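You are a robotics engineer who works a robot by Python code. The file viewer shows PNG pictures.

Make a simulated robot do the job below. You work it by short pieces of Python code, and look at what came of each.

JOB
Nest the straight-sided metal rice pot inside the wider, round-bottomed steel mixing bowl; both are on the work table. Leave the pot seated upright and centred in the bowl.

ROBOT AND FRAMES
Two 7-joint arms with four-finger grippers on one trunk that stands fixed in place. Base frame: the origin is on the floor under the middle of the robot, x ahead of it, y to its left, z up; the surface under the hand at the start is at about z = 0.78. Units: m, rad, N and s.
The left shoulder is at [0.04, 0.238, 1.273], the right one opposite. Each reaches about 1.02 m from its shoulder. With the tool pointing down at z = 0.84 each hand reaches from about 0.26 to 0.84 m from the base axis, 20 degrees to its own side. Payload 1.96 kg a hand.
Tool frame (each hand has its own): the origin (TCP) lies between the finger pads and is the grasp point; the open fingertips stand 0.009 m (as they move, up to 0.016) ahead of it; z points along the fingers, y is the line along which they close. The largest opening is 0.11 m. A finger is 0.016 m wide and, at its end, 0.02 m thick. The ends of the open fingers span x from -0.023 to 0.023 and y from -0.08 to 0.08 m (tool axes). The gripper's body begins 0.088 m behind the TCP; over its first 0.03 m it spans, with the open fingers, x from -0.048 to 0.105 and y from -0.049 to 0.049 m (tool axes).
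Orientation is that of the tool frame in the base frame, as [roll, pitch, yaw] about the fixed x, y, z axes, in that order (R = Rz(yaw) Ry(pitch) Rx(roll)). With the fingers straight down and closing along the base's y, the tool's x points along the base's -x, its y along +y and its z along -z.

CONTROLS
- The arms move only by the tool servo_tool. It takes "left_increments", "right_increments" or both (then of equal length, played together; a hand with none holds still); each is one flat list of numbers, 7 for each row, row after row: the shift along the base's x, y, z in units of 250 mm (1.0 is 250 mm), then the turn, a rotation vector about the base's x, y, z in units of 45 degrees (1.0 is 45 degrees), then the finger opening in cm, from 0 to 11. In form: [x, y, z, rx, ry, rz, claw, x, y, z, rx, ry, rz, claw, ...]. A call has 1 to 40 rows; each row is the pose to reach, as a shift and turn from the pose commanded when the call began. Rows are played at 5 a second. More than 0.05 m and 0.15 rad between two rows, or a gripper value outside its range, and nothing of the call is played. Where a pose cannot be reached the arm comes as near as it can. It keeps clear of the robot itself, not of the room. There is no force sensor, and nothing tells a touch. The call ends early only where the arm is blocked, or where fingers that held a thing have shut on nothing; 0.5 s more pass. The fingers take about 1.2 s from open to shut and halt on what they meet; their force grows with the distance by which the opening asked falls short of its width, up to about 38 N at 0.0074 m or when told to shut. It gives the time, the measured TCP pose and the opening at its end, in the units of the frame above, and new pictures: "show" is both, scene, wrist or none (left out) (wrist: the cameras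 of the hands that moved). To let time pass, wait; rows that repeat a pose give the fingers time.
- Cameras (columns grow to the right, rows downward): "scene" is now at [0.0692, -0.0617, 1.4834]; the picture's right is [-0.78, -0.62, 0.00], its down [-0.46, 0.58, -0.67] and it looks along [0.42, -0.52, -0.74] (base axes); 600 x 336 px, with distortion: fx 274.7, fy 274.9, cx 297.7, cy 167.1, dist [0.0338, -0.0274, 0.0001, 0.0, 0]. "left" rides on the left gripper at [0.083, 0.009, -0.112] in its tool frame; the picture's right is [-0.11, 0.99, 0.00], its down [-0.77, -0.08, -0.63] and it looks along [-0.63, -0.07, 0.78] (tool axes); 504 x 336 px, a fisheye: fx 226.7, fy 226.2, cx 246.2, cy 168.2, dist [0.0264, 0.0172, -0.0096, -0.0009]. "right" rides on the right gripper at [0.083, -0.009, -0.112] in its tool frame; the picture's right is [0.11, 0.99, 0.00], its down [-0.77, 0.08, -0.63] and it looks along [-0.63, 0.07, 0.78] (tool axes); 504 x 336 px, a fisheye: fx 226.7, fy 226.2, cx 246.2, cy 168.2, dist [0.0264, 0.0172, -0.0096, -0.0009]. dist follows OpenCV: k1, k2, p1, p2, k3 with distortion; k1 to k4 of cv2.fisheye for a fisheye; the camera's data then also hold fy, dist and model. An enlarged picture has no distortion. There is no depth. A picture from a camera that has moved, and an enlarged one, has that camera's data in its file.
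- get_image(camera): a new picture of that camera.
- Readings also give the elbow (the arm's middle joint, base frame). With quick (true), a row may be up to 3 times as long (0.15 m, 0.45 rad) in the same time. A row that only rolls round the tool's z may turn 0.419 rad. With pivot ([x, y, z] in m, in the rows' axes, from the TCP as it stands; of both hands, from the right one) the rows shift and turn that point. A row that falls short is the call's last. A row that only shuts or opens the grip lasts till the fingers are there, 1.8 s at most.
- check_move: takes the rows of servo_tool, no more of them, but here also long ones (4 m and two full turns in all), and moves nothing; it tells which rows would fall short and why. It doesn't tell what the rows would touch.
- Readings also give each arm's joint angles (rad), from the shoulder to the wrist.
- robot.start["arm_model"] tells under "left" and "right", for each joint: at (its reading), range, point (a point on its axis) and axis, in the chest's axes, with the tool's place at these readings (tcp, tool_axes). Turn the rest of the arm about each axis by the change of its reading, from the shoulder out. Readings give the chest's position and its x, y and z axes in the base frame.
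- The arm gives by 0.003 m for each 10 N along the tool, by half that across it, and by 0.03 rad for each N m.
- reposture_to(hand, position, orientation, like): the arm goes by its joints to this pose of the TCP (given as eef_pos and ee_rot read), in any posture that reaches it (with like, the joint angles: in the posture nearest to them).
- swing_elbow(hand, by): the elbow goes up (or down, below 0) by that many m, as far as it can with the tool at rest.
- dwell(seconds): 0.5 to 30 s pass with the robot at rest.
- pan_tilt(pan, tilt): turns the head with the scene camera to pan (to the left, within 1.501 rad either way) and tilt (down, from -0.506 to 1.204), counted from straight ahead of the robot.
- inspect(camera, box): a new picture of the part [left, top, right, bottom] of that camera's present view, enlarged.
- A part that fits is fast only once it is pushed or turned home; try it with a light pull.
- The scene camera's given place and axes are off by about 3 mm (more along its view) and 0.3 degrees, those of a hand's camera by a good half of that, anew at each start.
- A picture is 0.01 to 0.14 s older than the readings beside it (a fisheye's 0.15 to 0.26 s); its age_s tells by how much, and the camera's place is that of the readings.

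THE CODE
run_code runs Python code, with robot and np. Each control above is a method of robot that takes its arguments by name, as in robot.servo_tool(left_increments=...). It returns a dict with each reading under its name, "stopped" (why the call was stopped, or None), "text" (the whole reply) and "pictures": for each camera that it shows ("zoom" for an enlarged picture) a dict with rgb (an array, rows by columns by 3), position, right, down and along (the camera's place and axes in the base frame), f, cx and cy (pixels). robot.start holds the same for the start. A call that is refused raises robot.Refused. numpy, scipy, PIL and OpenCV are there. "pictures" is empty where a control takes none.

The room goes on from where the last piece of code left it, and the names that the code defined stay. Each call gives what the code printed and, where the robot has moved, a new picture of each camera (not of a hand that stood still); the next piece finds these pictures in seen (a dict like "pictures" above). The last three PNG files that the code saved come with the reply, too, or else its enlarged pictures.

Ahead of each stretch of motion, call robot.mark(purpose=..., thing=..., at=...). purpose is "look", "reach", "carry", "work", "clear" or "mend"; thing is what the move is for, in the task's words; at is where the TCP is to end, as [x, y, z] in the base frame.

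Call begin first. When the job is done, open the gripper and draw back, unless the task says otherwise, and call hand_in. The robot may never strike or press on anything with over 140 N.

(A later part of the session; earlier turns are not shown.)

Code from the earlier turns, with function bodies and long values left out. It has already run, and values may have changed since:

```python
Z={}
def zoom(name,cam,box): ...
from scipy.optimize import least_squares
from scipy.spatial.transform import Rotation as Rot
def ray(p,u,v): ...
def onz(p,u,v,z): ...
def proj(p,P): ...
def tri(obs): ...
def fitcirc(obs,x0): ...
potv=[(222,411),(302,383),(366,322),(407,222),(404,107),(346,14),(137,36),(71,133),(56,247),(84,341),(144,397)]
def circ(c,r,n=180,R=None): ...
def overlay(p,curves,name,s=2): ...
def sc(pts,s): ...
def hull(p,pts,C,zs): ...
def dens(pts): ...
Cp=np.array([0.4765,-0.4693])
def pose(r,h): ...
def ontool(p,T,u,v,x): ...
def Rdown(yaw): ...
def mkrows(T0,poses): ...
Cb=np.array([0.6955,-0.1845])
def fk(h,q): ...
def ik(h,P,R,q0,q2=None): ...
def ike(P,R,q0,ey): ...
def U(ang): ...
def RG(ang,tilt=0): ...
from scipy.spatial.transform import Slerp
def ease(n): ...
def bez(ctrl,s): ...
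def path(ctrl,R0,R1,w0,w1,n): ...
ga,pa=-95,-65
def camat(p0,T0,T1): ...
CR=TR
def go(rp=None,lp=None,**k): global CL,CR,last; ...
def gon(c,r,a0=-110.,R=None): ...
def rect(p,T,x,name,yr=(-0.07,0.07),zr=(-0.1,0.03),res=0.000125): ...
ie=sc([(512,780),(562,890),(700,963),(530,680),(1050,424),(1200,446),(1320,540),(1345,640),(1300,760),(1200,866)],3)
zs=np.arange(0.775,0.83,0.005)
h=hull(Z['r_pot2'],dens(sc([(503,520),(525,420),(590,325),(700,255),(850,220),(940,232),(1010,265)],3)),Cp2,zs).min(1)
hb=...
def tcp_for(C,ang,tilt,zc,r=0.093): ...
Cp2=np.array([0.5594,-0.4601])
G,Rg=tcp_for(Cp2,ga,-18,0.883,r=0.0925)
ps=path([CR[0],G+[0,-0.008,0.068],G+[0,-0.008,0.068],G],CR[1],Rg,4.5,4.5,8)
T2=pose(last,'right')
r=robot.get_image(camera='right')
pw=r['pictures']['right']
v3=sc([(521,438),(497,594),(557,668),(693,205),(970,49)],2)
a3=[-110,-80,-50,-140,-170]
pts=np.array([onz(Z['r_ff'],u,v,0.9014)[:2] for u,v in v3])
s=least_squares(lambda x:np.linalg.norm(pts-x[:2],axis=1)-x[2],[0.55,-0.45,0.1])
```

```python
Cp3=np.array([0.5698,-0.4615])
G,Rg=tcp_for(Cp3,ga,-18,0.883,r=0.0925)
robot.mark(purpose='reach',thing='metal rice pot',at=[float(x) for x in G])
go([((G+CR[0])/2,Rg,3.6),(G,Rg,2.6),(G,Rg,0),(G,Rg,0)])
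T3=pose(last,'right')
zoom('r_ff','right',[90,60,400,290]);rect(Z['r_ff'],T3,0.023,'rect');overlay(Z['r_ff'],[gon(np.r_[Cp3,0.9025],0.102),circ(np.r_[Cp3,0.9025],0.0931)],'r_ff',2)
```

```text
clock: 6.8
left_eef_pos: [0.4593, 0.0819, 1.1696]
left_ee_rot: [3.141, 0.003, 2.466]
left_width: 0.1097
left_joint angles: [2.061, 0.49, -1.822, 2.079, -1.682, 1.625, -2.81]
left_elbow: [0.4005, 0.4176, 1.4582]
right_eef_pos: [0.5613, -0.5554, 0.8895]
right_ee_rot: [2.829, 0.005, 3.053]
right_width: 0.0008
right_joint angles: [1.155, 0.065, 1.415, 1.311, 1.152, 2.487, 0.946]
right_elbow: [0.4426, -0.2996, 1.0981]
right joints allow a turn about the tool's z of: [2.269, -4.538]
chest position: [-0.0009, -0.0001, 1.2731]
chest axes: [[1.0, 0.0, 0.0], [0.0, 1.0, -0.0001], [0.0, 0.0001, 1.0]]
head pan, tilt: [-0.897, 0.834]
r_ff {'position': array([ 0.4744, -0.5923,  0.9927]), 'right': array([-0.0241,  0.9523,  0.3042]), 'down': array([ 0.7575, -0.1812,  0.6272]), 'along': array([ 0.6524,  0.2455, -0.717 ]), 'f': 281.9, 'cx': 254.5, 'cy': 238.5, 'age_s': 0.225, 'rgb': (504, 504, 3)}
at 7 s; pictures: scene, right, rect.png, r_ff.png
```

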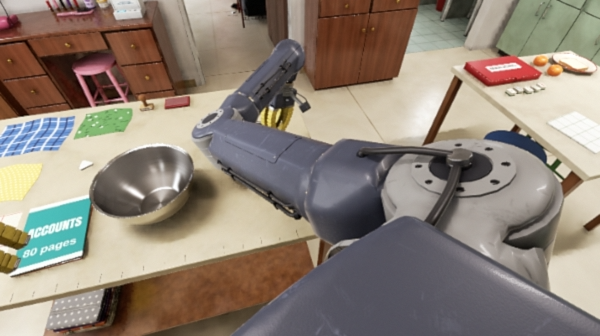

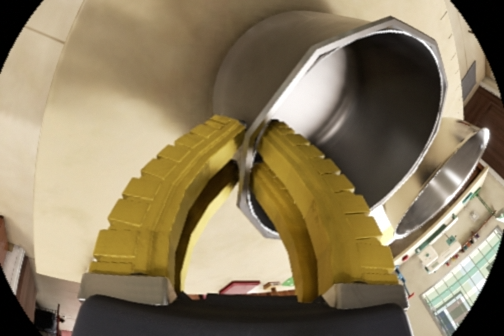

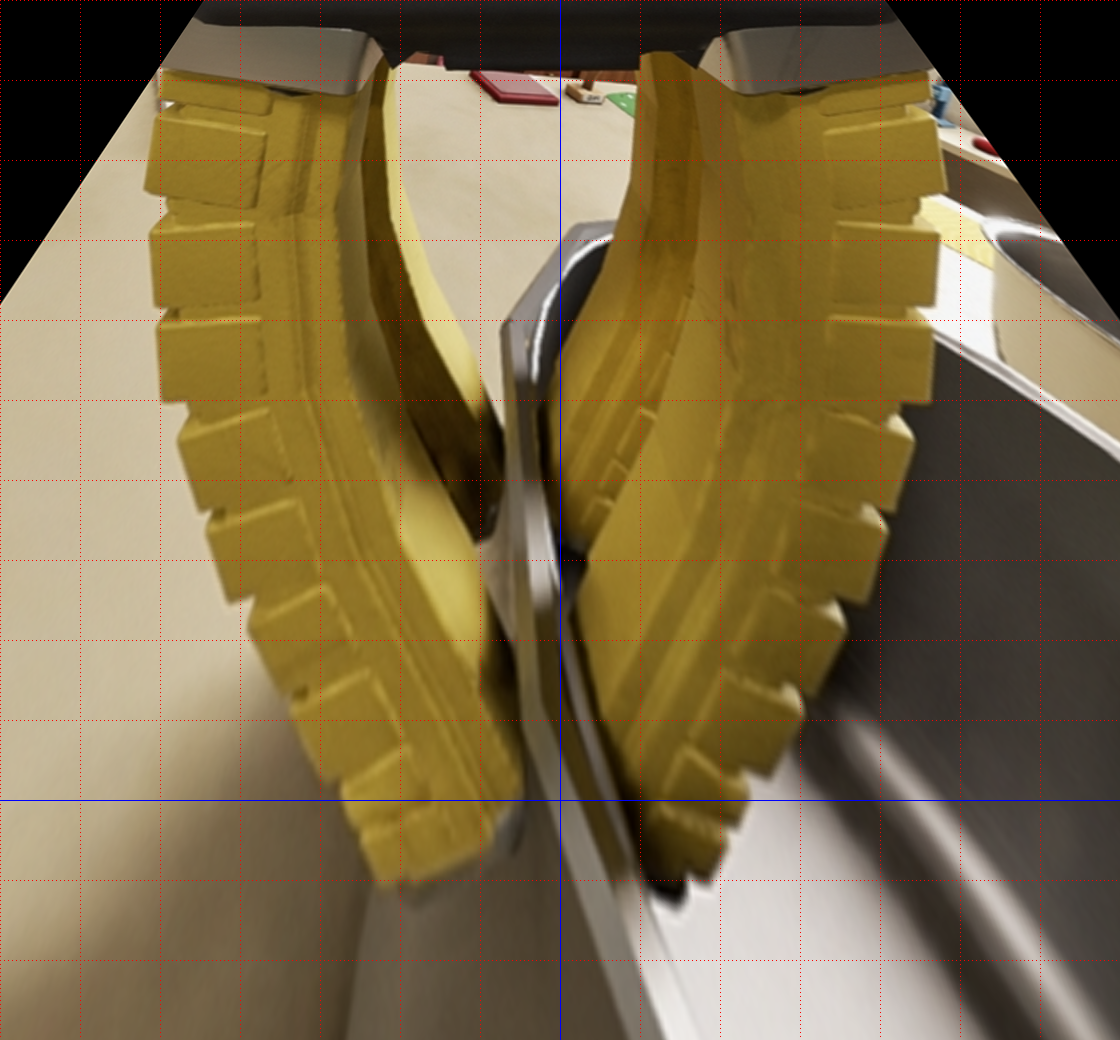

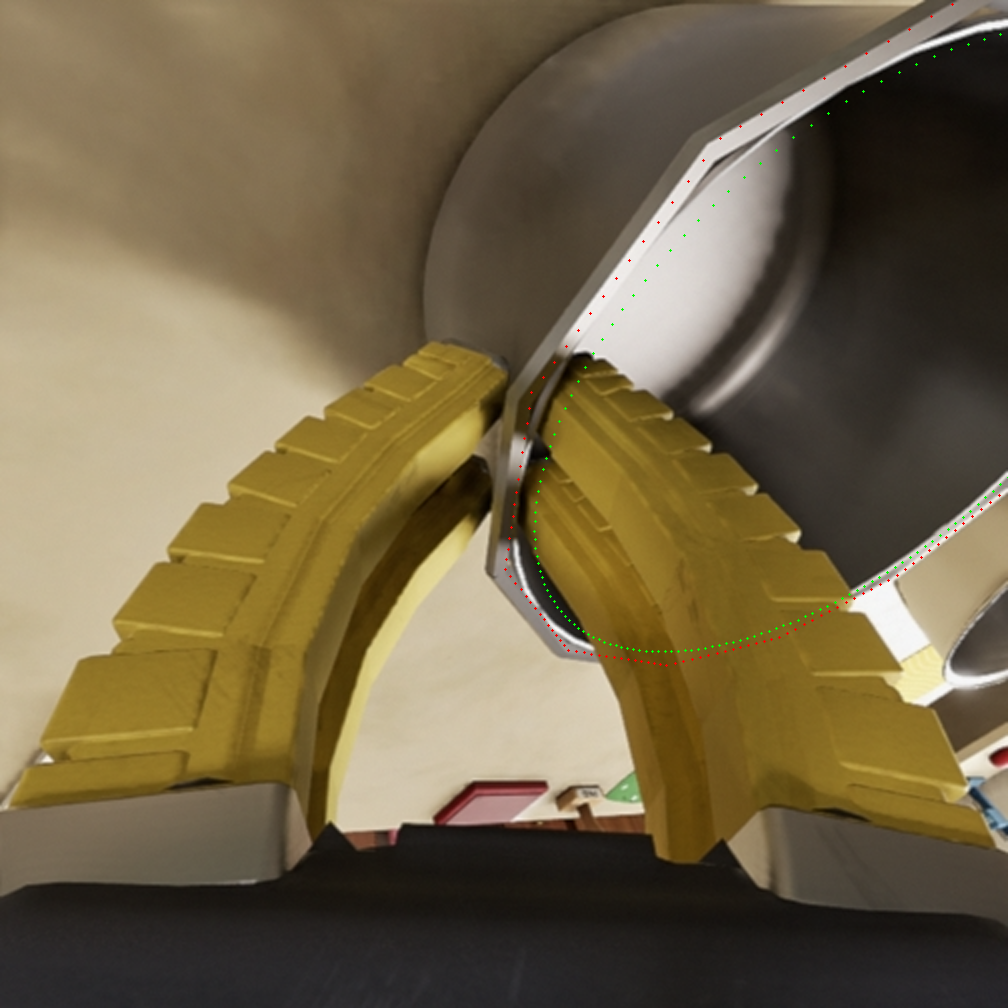

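```python
pw3=robot.get_image(camera='right')['pictures']['right']
B,Rb=tcp_for(Cb,-95,-18,0.914)
robot.mark(purpose='carry',thing='metal rice pot',at=[float(x) for x in B])
go(path([G,G+[0,0,0.05]],Rg,Rg,0,0,5))
T4=pose(last,'right')
pw4=robot.get_image(camera='right')['pictures']['right']
overlay(pw3,[gon(np.r_[Cp3,0.9025],0.102)],'w3',3)
overlay(pw4,[gon(np.r_[Cp3,0.9525],0.102)],'w4',3)
zoom('r_ff','right',[90,60,400,290]);overlay(Z['r_ff'],[],'r_ff',2)
```

```text
clock: 8.1
left_eef_pos: [0.4594, 0.0818, 1.1696]
left_ee_rot: [3.141, 0.003, 2.466]
left_width: 0.1097
left_joint angles: [2.061, 0.489, -1.822, 2.079, -1.682, 1.627, -2.81]
left_elbow: [0.4005, 0.4176, 1.4582]
right_eef_pos: [0.5611, -0.5575, 0.9387]
right_ee_rot: [2.832, 0.003, 3.055]
right_width: 0.0008
right_joint angles: [1.295, 0.049, 1.494, 1.363, 1.009, 2.436, 0.909]
right_elbow: [0.4637, -0.2941, 1.1537]
right joints allow a turn about the tool's z of: [2.269, -4.712]
chest position: [-0.0009, -0.0002, 1.2731]
chest axes: [[1.0, 0.0, 0.0], [0.0, 1.0, 0.0], [0.0, 0.0, 1.0]]
head pan, tilt: [-0.897, 0.834]
r_ff {'position': array([ 0.4753, -0.5927,  1.0422]), 'right': array([-0.0236,  0.9533,  0.301 ]), 'down': array([ 0.7579, -0.1793,  0.6273]), 'along': array([ 0.6519,  0.2429, -0.7183]), 'f': 281.9, 'cx': 254.5, 'cy': 238.5, 'age_s': 0.223, 'rgb': (504, 504, 3)}
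at 8 s; pictures: scene, right, w3.png, w4.png, r_ff.png
```

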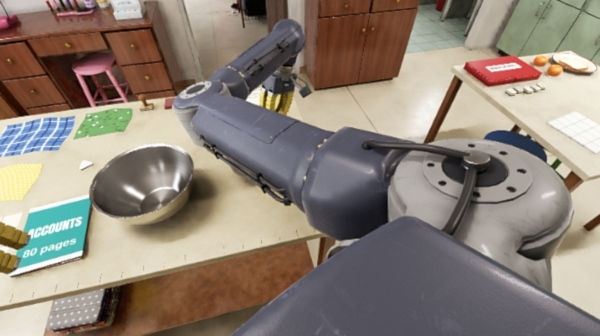

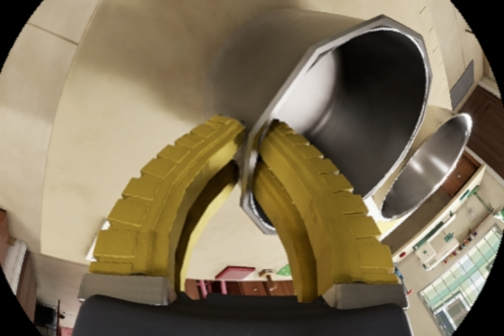

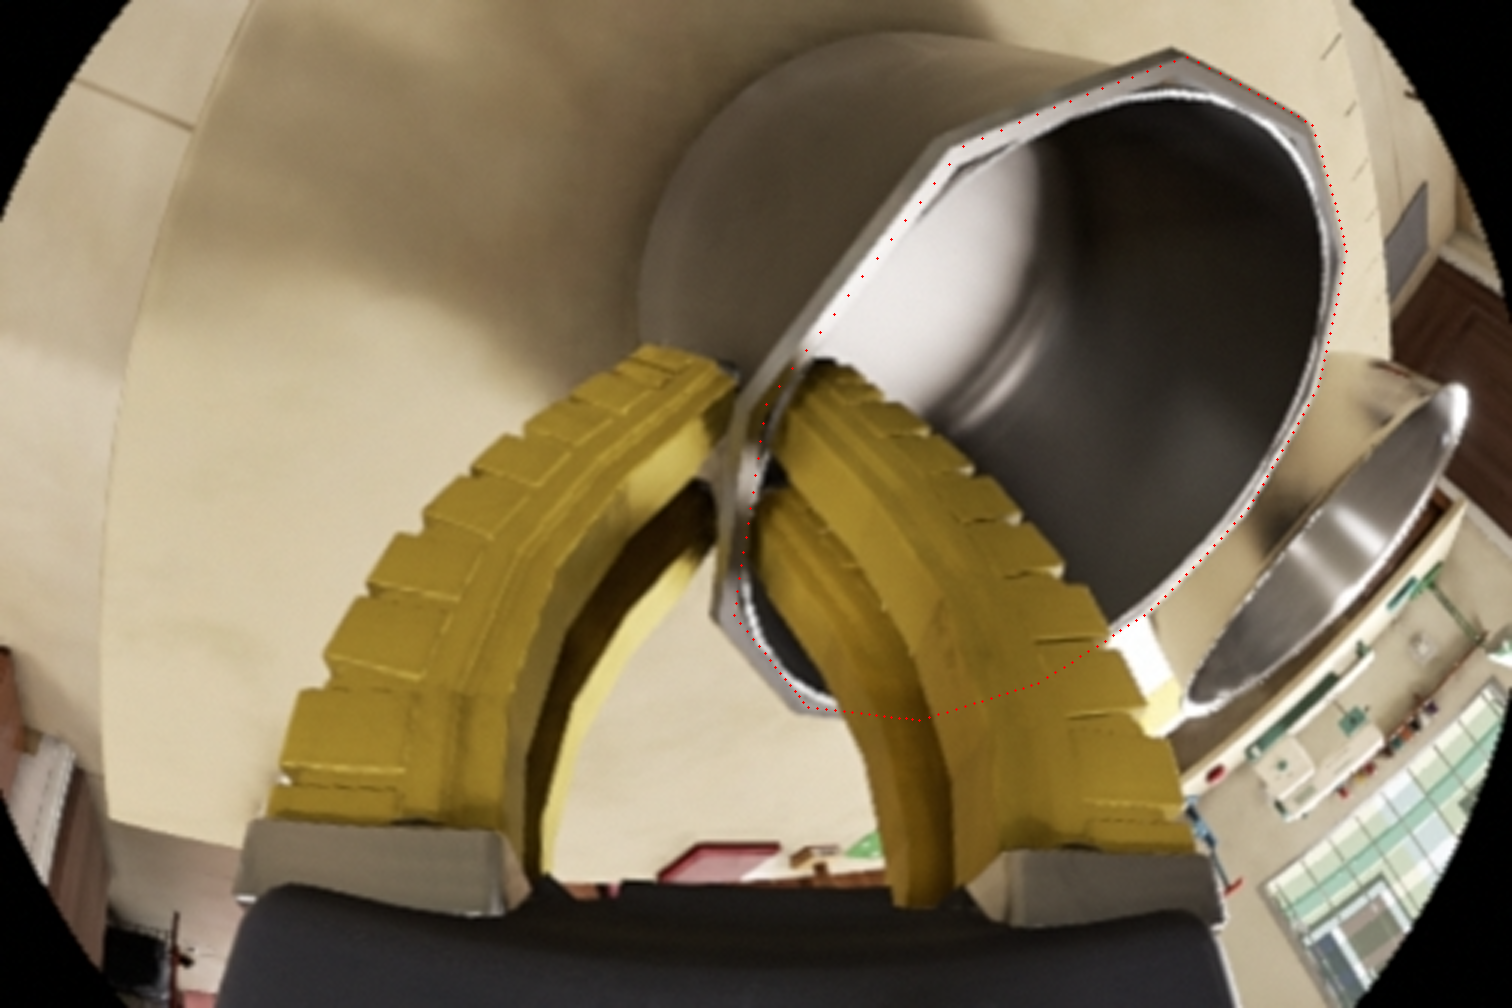

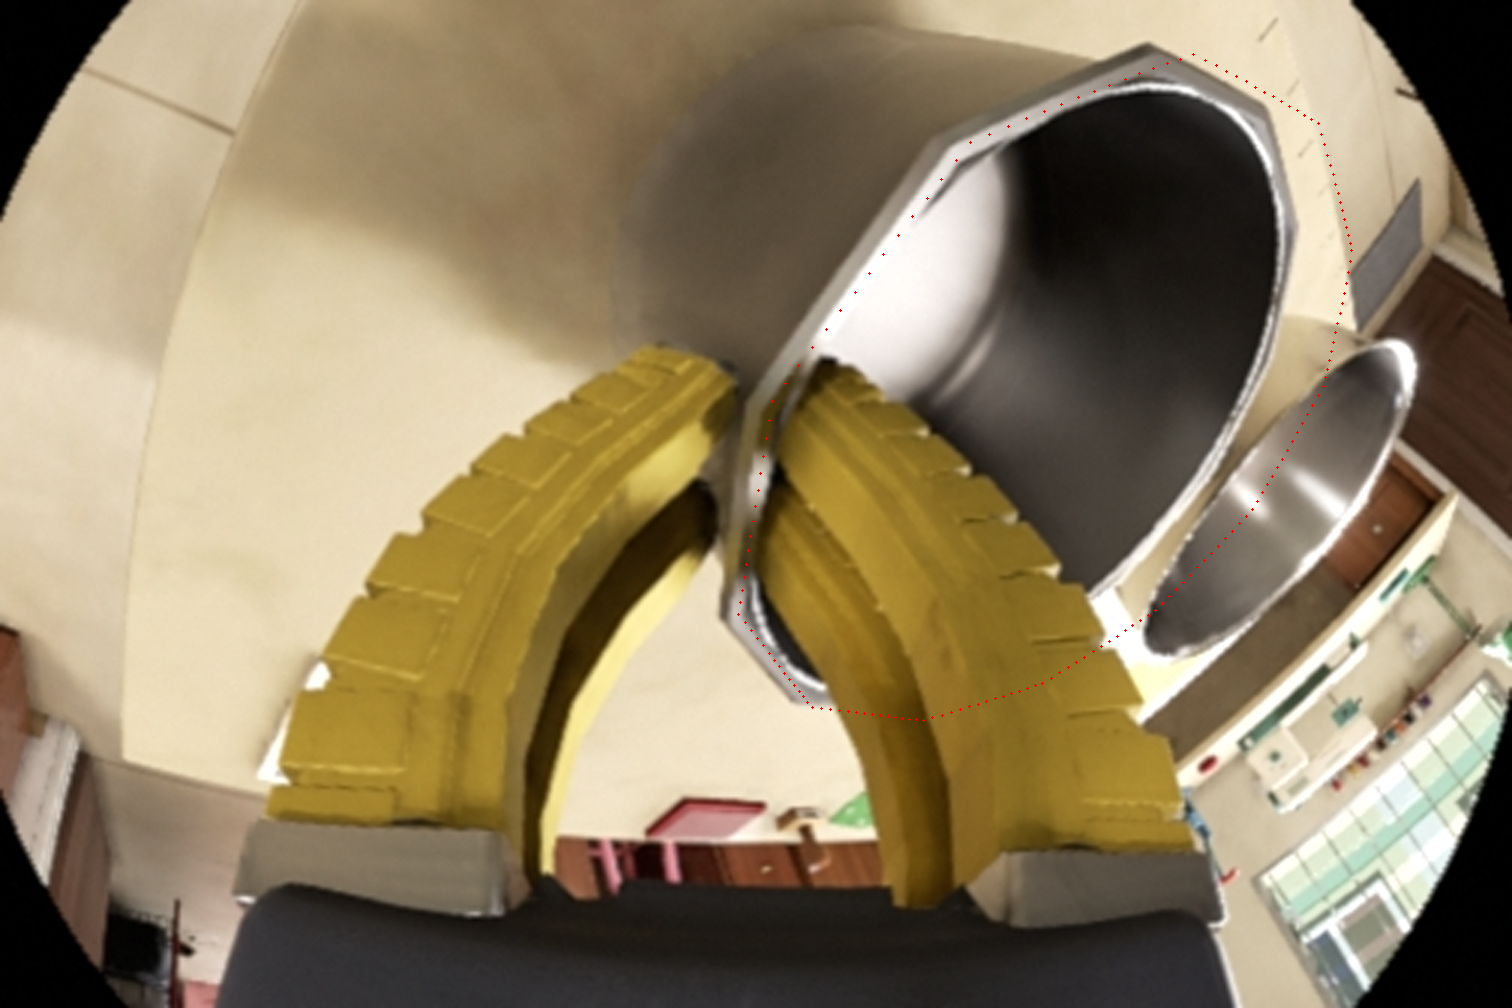

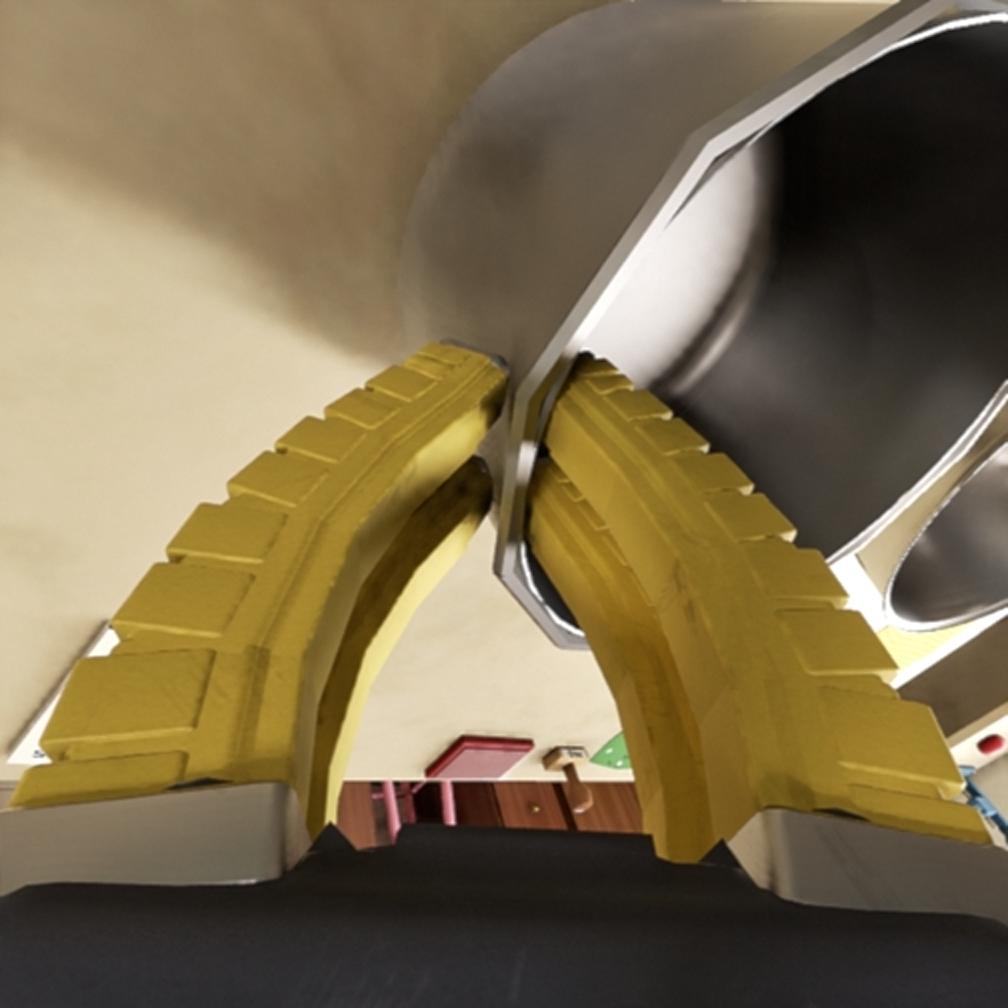

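```python
def vres(p,uvs,angs,c,R,Rv,a):
    out=[]
    for (u,v),an in zip(uvs,angs):
        d=ray(p,u,v);V=c+R@np.r_[Rv*U(an),0];dist=np.linalg.norm(V-p['position'])
        for sg in (1,-1):
            W=c+R@np.r_[Rv*U(an+30*sg),0];n=np.cross(d,W-V);n/=np.linalg.norm(n)
            if n@(V-c)<0:n=-n
            out.append((n@(p['position']-V)-a)/dist*1000)
    return out
A7=[-110,-80,-50,-140,-170,160,130]
o2=sc([(752,447),(722,640),(797,726),(938,205),(1166,108),(1299,167),(1329,291)],3)
o3=sc([(735,402),(710,616),(794,712),(942,137),(1171,46),(1312,120),(1345,256)],3)
o4=sc([(745,398),(720,615),(792,701),(938,135),(1148,42),(1268,103),(1297,228)],3)
Rz=lambda t:Rot.from_rotvec([0,0,t]).as_matrix()
def res(x):
    z,Rv,a=x[:3]
    return vres(Z['r_pot'],potv,[-20,10,40,70,100,130,-170,-140,-110,-80,-50],np.r_[x[3:5],z],Rz(x[5]),Rv,a)+vres(pw,o2,A7,np.r_[x[6:8],z],Rz(x[8]),Rv,a)+vres(pw3,o3,A7,np.r_[x[9:11],z],Rz(x[11]),Rv,a)
s=least_squares(res,[0.902,0.098,0.003,*Cp,0,*Cp3,0,*Cp3,0]);print(s.x.round(4),np.std(s.fun))
ZR,RV,AB=s.x[:3]
def potfit(obs,c0,yaw0=0):
    f=lambda x:sum([vres(p,o,A,x[:3],Rot.from_rotvec([x[3],x[4],0]).as_matrix()@Rz(x[5]),RV,AB) for p,o,A in obs],[])
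    s=least_squares(f,[*c0,0,0,yaw0]);x=s.x
    print('centre',x[:3].round(4),'tilt x,y, yaw',np.degrees(x[3:]).round(2),'rms mrad',np.std(s.fun).round(2))
    return x[:3],Rot.from_rotvec([x[3],x[4],0]).as_matrix()@Rz(x[5])
potfit([(pw,o2,A7)],np.r_[Cp3,0.9]);potfit([(pw3,o3,A7)],np.r_[Cp3,0.9]);c4,R4=potfit([(pw4,o4,A7)],np.r_[Cp3,0.95])
overlay(pw4,[gon(c4,RV+AB,R=R4),circ(c4-R4[:,2]*0.114,0.092,R=R4)],'w4',3)
```

```text
[ 0.9039  0.0983  0.0021  0.4756 -0.4696  0.0118  0.5675 -0.4649 -0.01    0.5675 -0.4682 -0.0027] 2.0203588016051586
centre [ 0.5676 -0.4647  0.9033] tilt x,y, yaw [-0.02  0.21 -0.49] rms mrad 1.36
centre [ 0.5674 -0.4686  0.9038] tilt x,y, yaw [-0.13  0.85  0.05] rms mrad 1.72
centre [ 0.5683 -0.468   0.9425] tilt x,y, yaw [-6.24  1.23 -0.06] rms mrad 2.09
at 8 s; pictures: w4.png
```

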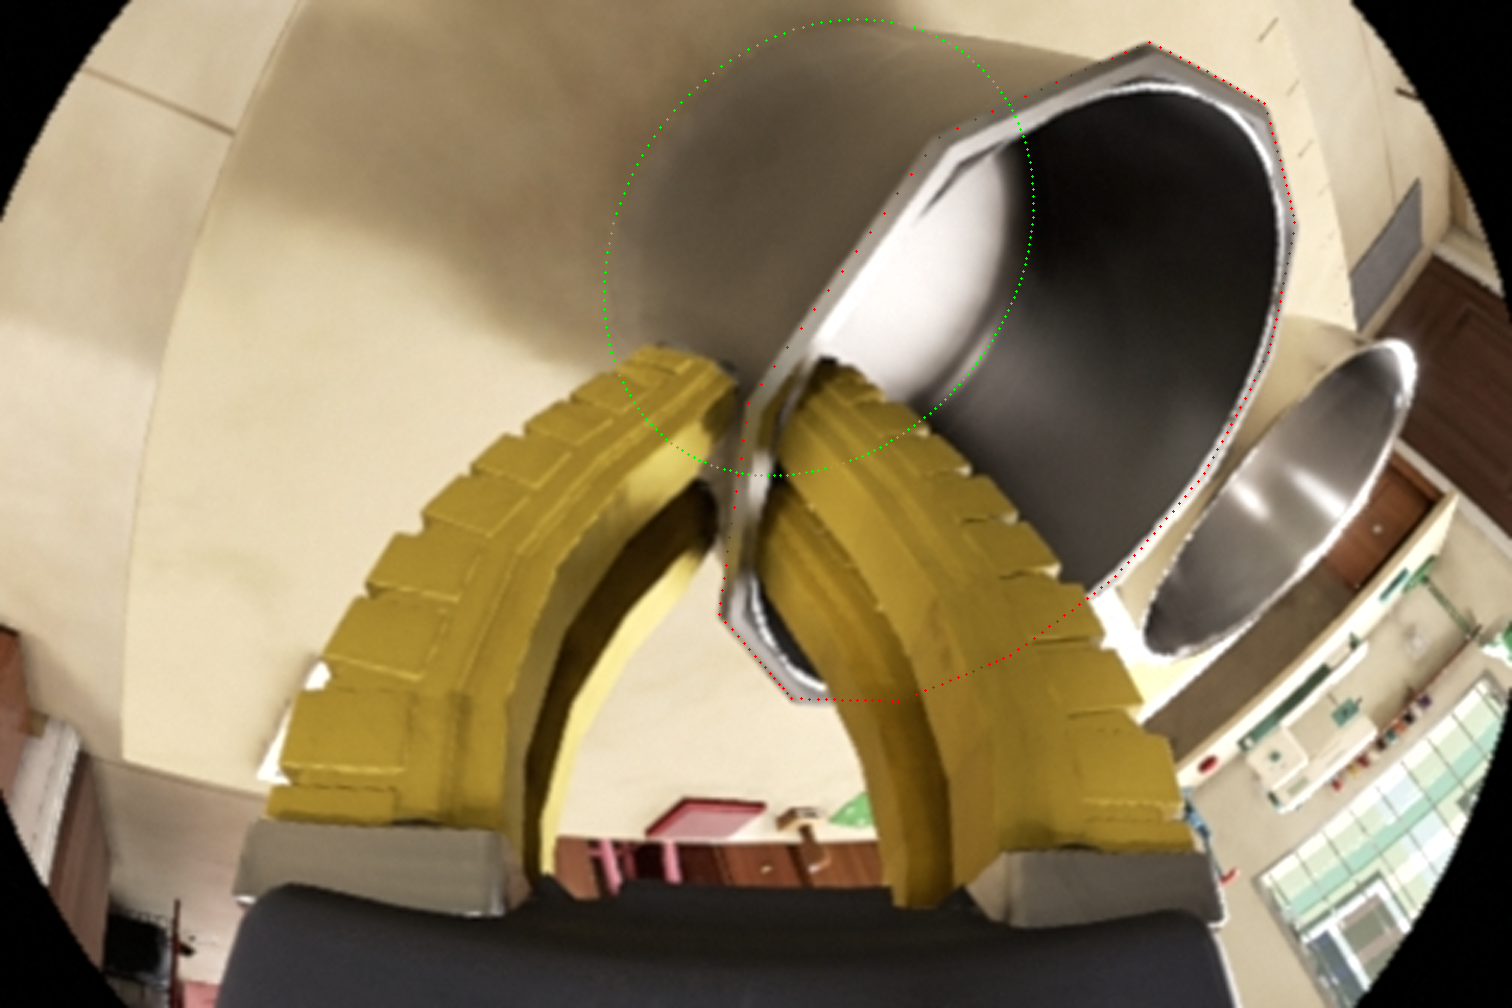

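```python
OFF=CR[1].T@(c4-CR[0]); REL=CR[1].T@(Rot.from_rotvec([0,np.radians(-0.6),0]).as_matrix()@R4)
def hand_for(c,Rp,w=0):
    R=Rp@REL.T; return (np.array(c)-R@OFF,R,w)
cA=np.r_[Cb,1.054]
pp=path([c4,c4+[0,0,0.13],c4+[0.005,0.015,0.135],np.r_[Cb,1.075],cA],CR[1]@REL,np.eye(3),0,0,16)
sl=Slerp([0,1],Rot.from_matrix([CR[1]@REL,np.eye(3)]))
pp=[(c,sl(min(1,(i+1)/7)).as_matrix(),w) for i,(c,R,w) in enumerate(pp)]
for c,R,w in pp: print(c.round(3),'gap xy',round(np.linalg.norm(c[:2]-Cb)-0.225,3),'bottom over rim',round(c[2]-0.125-0.908,3))
ps=[hand_for(*p) for p in pp]
ck=robot.check_move(right_increments=mkrows(CR,ps+[hand_for(np.r_[Cb,0.93],np.eye(3))]));print(ck['text'])
ok=all(np.linalg.norm(c[:2]-Cb)-0.225>0.025 or c[2]-1.033>0.018 for c,R,w in pp);print(ok)
if ok and 'every row' in ck['text']:
    robot.mark(purpose='carry',thing='metal rice pot',at=[float(x) for x in hand_for(np.r_[Cb,0.934],np.eye(3))[0]])
    go(ps)
    pw5=robot.get_image(camera='right')['pictures']['right']
    overlay(pw5,[gon(cA,RV+AB),circ(np.r_[Cb,0.906],0.129)],'w5',3)
    zoom('l5','left',[165,145,310,290]);overlay(Z['l5'],[gon(cA,RV+AB),circ(np.r_[Cb,0.906],0.129),circ(cA-[0,0,0.114],0.092)],'l5',3)
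```

```text
[ 0.568 -0.468  0.946] gap xy 0.086 bottom over rim -0.087
[ 0.568 -0.468  0.958] gap xy 0.086 bottom over rim -0.075
[ 0.569 -0.467  0.976] gap xy 0.085 bottom over rim -0.057
[ 0.57  -0.464  1.   ] gap xy 0.082 bottom over rim -0.033
[ 0.574 -0.454  1.028] gap xy 0.07 bottom over rim -0.005
[ 0.585 -0.43   1.05 ] gap xy 0.044 bottom over rim 0.017
[ 0.599 -0.398  1.061] gap xy 0.009 bottom over rim 0.028
[ 0.615 -0.363  1.067] gap xy -0.029 bottom over rim 0.034
[ 0.631 -0.327  1.069] gap xy -0.068 bottom over rim 0.036
[ 0.646 -0.294  1.07 ] gap xy -0.105 bottom over rim 0.037
[ 0.66  -0.262  1.069] gap xy -0.14 bottom over rim 0.036
[ 0.673 -0.235  1.067] gap xy -0.17 bottom over rim 0.034
[ 0.683 -0.213  1.064] gap xy -0.194 bottom over rim 0.031
[ 0.69  -0.196  1.061] gap xy -0.212 bottom over rim 0.028
[ 0.695 -0.187  1.057] gap xy -0.223 bottom over rim 0.024
[ 0.696 -0.184  1.054] gap xy -0.225 bottom over rim 0.021
every row is in reach
True
clock: 11.6
left_eef_pos: [0.4595, 0.0817, 1.1696]
left_ee_rot: [3.141, 0.003, 2.466]
left_width: 0.1097
left_joint angles: [2.061, 0.489, -1.822, 2.079, -1.682, 1.627, -2.81]
left_elbow: [0.4005, 0.4176, 1.4582]
right_eef_pos: [0.6882, -0.2729, 1.0393]
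right_ee_rot: [2.716, -0.001, 3.055]
right_width: 0.0015
right_joint angles: [1.484, -0.391, 1.489, 1.37, 0.958, 2.496, 1.326]
right_elbow: [0.4571, -0.0996, 1.2374]
right joints allow a turn about the tool's z of: [1.92, -4.887]
chest position: [-0.0008, -0.0003, 1.2731]
chest axes: [[1.0, 0.0, -0.0001], [0.0, 1.0, 0.0001], [0.0001, -0.0001, 1.0]]
head pan, tilt: [-0.897, 0.834]
l5 {'position': array([0.3989, 0.1403, 1.2807]), 'right': array([0.7065, 0.7078, 0.0013]), 'down': array([ 0.5469, -0.547 ,  0.6339]), 'along': array([ 0.4494, -0.447 , -0.7734]), 'f': 691.8, 'cx': 284.3, 'cy': 75.2, 'age_s': 0.198, 'rgb': (504, 504, 3)}
at 12 s; pictures: scene, right, w5.png, l5.png
```

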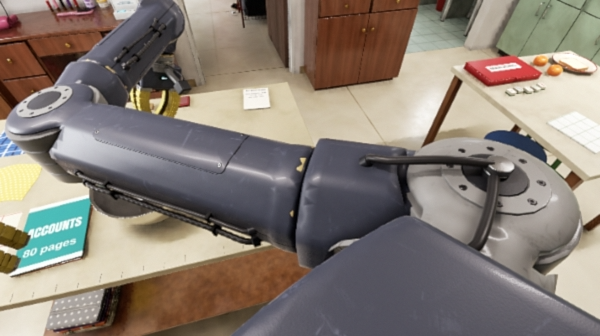

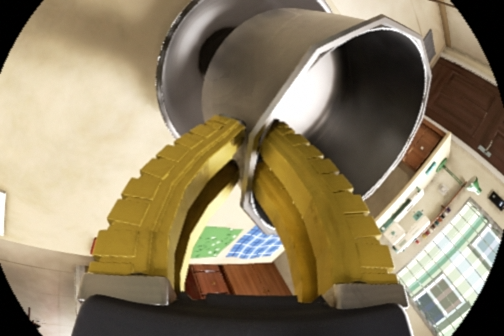

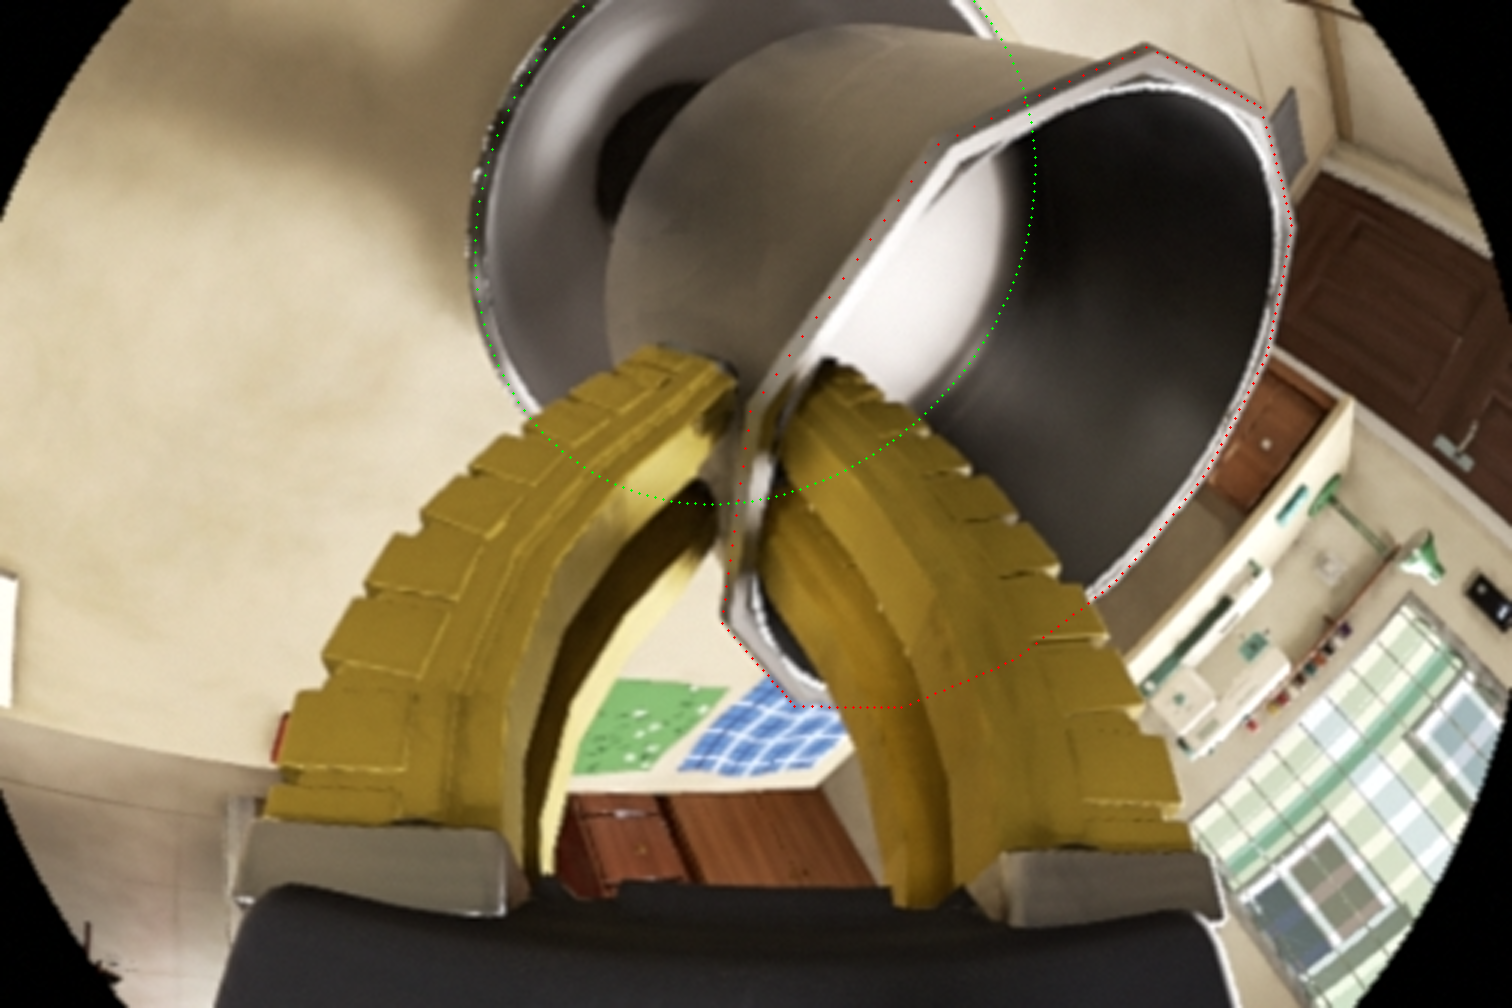

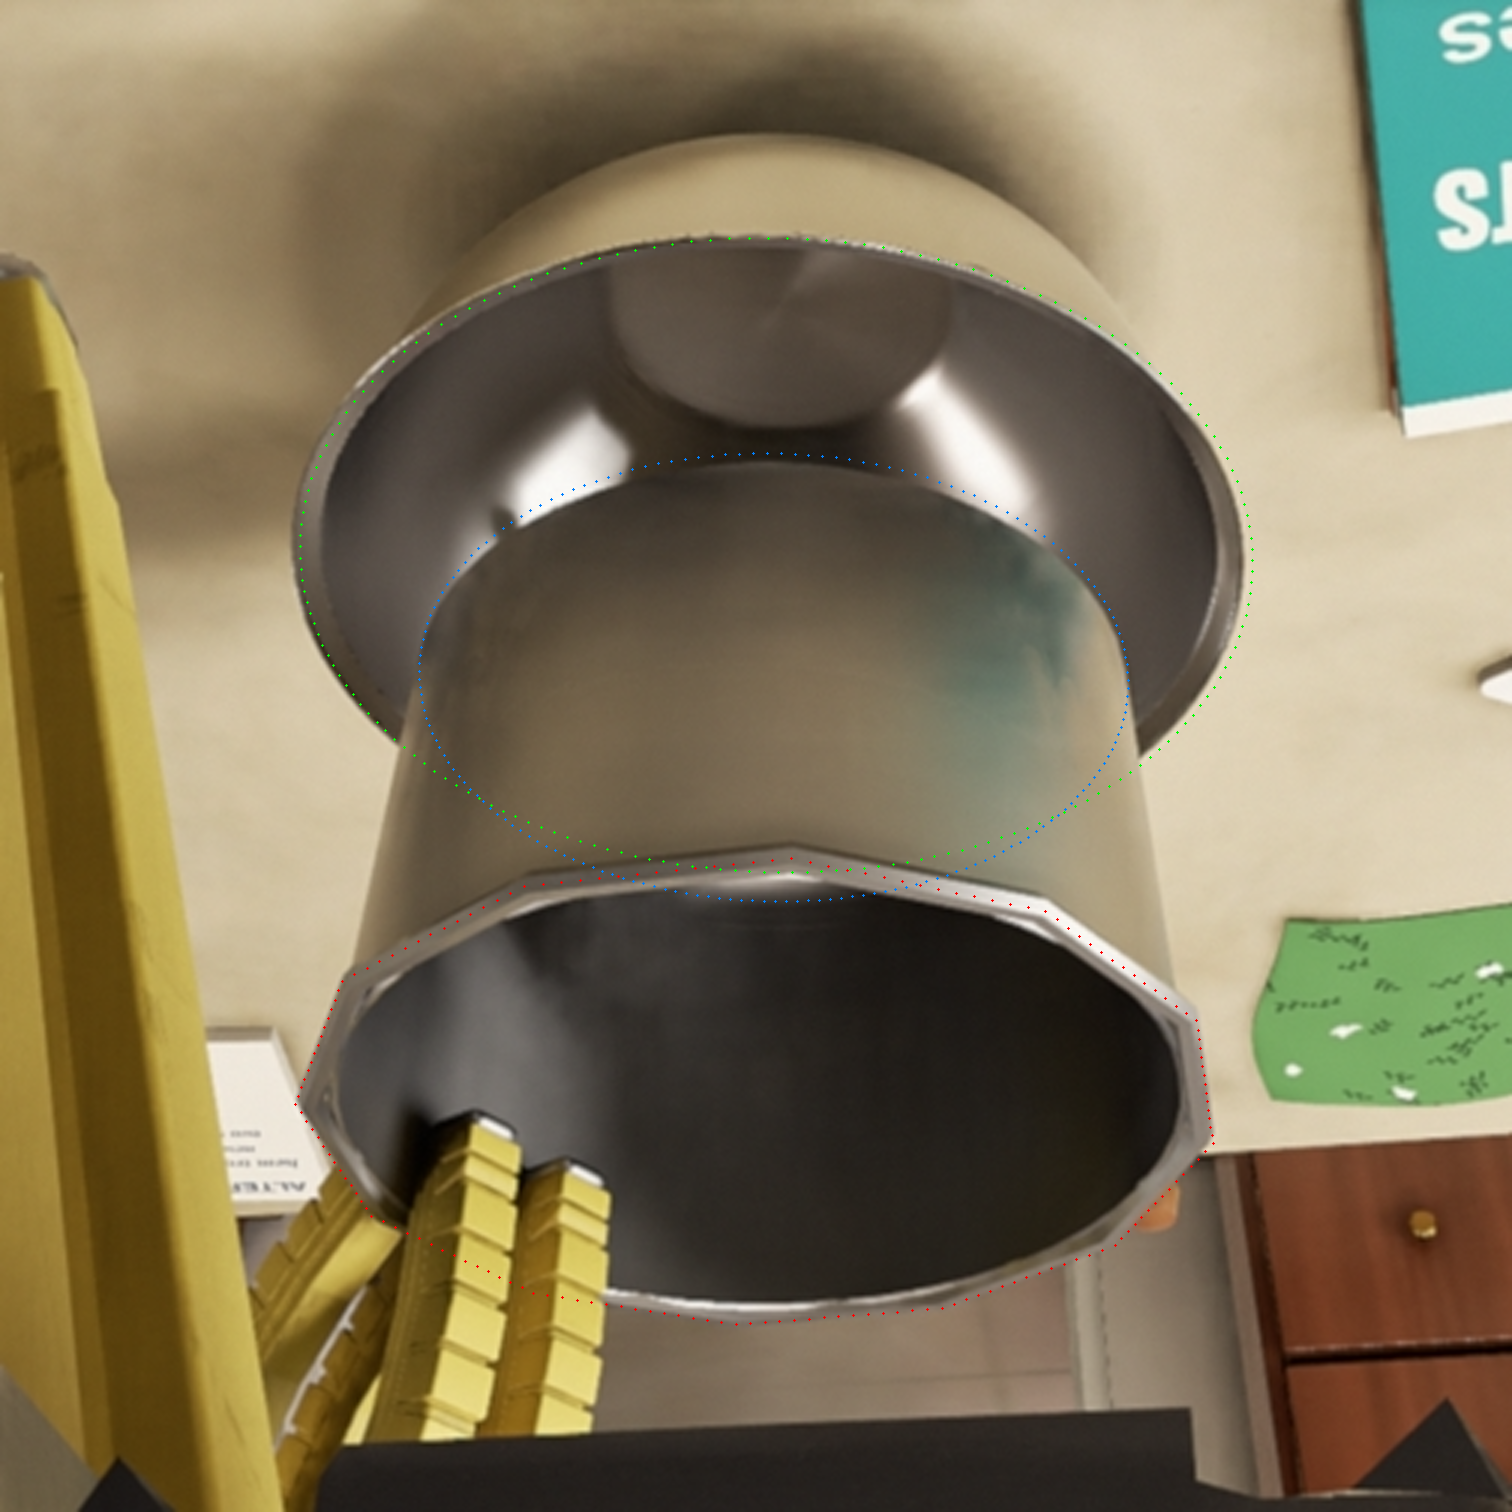

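```python
o5=sc([(746,398),(720,614),(792,700),(938,135),(1145,42),(1265,102),(1294,226)],3)
l5v=sc([(791,844),(1047,898),(1197,1012),(1211,1141),(1108,1243),(946,1308),(748,1324),(296,1098),(344,970),(527,873)],3);Al=[130,100,70,40,10,-20,-50,-140,-170,160]
c5,R5=potfit([(pw5,o5,A7)],cA);c5l,R5l=potfit([(Z['l5'],l5v,Al)],cA);c5b,R5b=potfit([(pw5,o5,A7),(Z['l5'],l5v,Al)],cA)
bl=sc([(292,540),(320,440),(400,346),(560,262),(760,233),(960,262),(1140,364),(1225,480),(1245,570),(1215,675),(1145,752),(395,741),(320,650)],3)
br=sc([(567,2),(510,75),(474,170),(468,260),(487,350),(523,420),(972,2),(996,38)],3)
print(fitcirc([(Z['l5'],bl),(pw5,br)],[*Cb,0.906,0.129]))
for p,o in [(Z['l5'],bl),(pw5,br)]:
    pts=np.array([onz(p,u,v,0.906)[:2] for u,v in o])
    s=least_squares(lambda x:np.linalg.norm(pts-x[:2],axis=1)-x[2],[*Cb,0.13]);print(s.x.round(4),s.fun.round(4))
    if p is Z['l5']: Cbl=s.x[:2]
dz=np.arange(-0.13,-0.09,0.004)
hp=hull(Z['l5'],dens(sc([(425,640),(460,572),(520,524),(620,480),(765,460),(920,481),(1030,535),(1100,605),(1126,670)],3)),c5l,c5l[2]+dz).min(1)
hp2=hull(pw5,dens(sc([(605,290),(620,215),(660,135),(730,68),(800,33),(870,24)],3)),c5,c5[2]+dz).min(1)
zs=np.arange(0.80,0.85,0.005)
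hb=hull(Z['l5'],dens(sc([(440,285),(520,212),(630,155),(765,131),(900,153),(1020,215),(1110,305)],3)),Cbl,zs).min(1)
print(np.c_[dz,hp,hp2].round(4));print(np.c_[zs,hb].round(4))
```

```text
centre [ 0.6945 -0.1843  1.0526] tilt x,y, yaw [0.02 0.81 0.05] rms mrad 1.9
centre [ 0.6959 -0.1848  1.0521] tilt x,y, yaw [-0.21  0.04 -0.33] rms mrad 0.58
centre [ 0.6946 -0.1841  1.0528] tilt x,y, yaw [ 0.13  0.42 -0.1 ] rms mrad 1.6
(array([ 0.6947767 , -0.18702328,  0.90380962,  0.12962278]), array([-0.2, -0.5, -0.5,  0.1,  0.2,  0.6, -1. , -1. ,  0.3,  1.1,  0.1, -0.7, -0.4,  1.6,  1.3,  0.3, -0.9, -1.1,  0.5,  0.3, -0.1]))
[ 0.6933 -0.185   0.1287] [ 0.0002 -0.0002 -0.0002  0.0003  0.0004  0.0007 -0.001  -0.0011  0.0002  0.001   0.     -0.0003 -0.    ]
[ 0.6923 -0.1889  0.1278] [ 0.0006  0.0005 -0.0002 -0.001  -0.0009  0.0012 -0.0001 -0.0002]
[[-0.13    0.0718  0.0846]
 [-0.126   0.0759  0.0861]
 [-0.122   0.08    0.0876]
 [-0.118   0.0841  0.0891]
 [-0.114   0.0882  0.0906]
 [-0.11    0.0913  0.0919]
 [-0.106   0.0921  0.0923]
 [-0.102   0.0925  0.0926]
 [-0.098   0.0933  0.0929]
 [-0.094   0.0943  0.0933]
 [-0.09    0.0955  0.0938]]
[[0.8    0.0792]
 [0.805  0.0829]
 [0.81   0.0866]
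 [0.815  0.0904]
 [0.82   0.0941]
 [0.825  0.0976]
 [0.83   0.1008]
 [0.835  0.1036]
 [0.84   0.106 ]
 [0.845  0.108 ]]
at 12 s; pictures: none, as the robot has not moved
```

```python
cB=np.r_[cA[:2]+[-0.0012,-0.0024],0.939]
ps=[hand_for(*p) for p in path([cA,np.r_[cB[:2],1.02],cB],np.eye(3),np.eye(3),0,0,9)]
go(ps)
Cb2=np.array([0.6945,-0.1868])
def look(tag,c):
    pw=robot.get_image(camera='right')['pictures']['right']
    overlay(pw,[gon(c,RV+AB),circ(np.r_[Cb2,0.904],0.1296)],'w'+tag,3)
    zoom('l'+tag,'left',[175,140,300,265]);overlay(Z['l'+tag],[gon(c,RV+AB),circ(np.r_[Cb2,0.904],0.1296)],'l'+tag,3)
    return pw
pw6=look('6',np.r_[Cb2,0.9377])
```

```text
clock: 13.7
left_eef_pos: [0.4595, 0.0817, 1.1696]
left_ee_rot: [3.141, 0.003, 2.466]
left_width: 0.1097
left_joint angles: [2.061, 0.49, -1.822, 2.079, -1.682, 1.625, -2.81]
left_elbow: [0.4005, 0.4176, 1.4582]
right_eef_pos: [0.6891, -0.2757, 0.9254]
right_ee_rot: [2.716, 0.0, 3.055]
right_width: 0.0015
right_joint angles: [1.262, -0.356, 1.398, 1.304, 1.267, 2.374, 1.452]
right_elbow: [0.4497, -0.113, 1.1458]
right joints allow a turn about the tool's z of: [1.745, -4.887]
chest position: [-0.0008, -0.0003, 1.2731]
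chest axes: [[1.0, 0.0, -0.0001], [0.0, 1.0, 0.0001], [0.0001, -0.0001, 1.0]]
head pan, tilt: [-0.897, 0.834]
l6 {'position': array([0.3989, 0.1404, 1.2807]), 'right': array([0.7064, 0.7078, 0.0012]), 'down': array([ 0.5469, -0.5468,  0.634 ]), 'along': array([ 0.4494, -0.4471, -0.7733]), 'f': 840.4, 'cx': 288.8, 'cy': 109.5, 'age_s': 0.196, 'rgb': (504, 504, 3)}
at 14 s; pictures: scene, right, w6.png, l6.png
```

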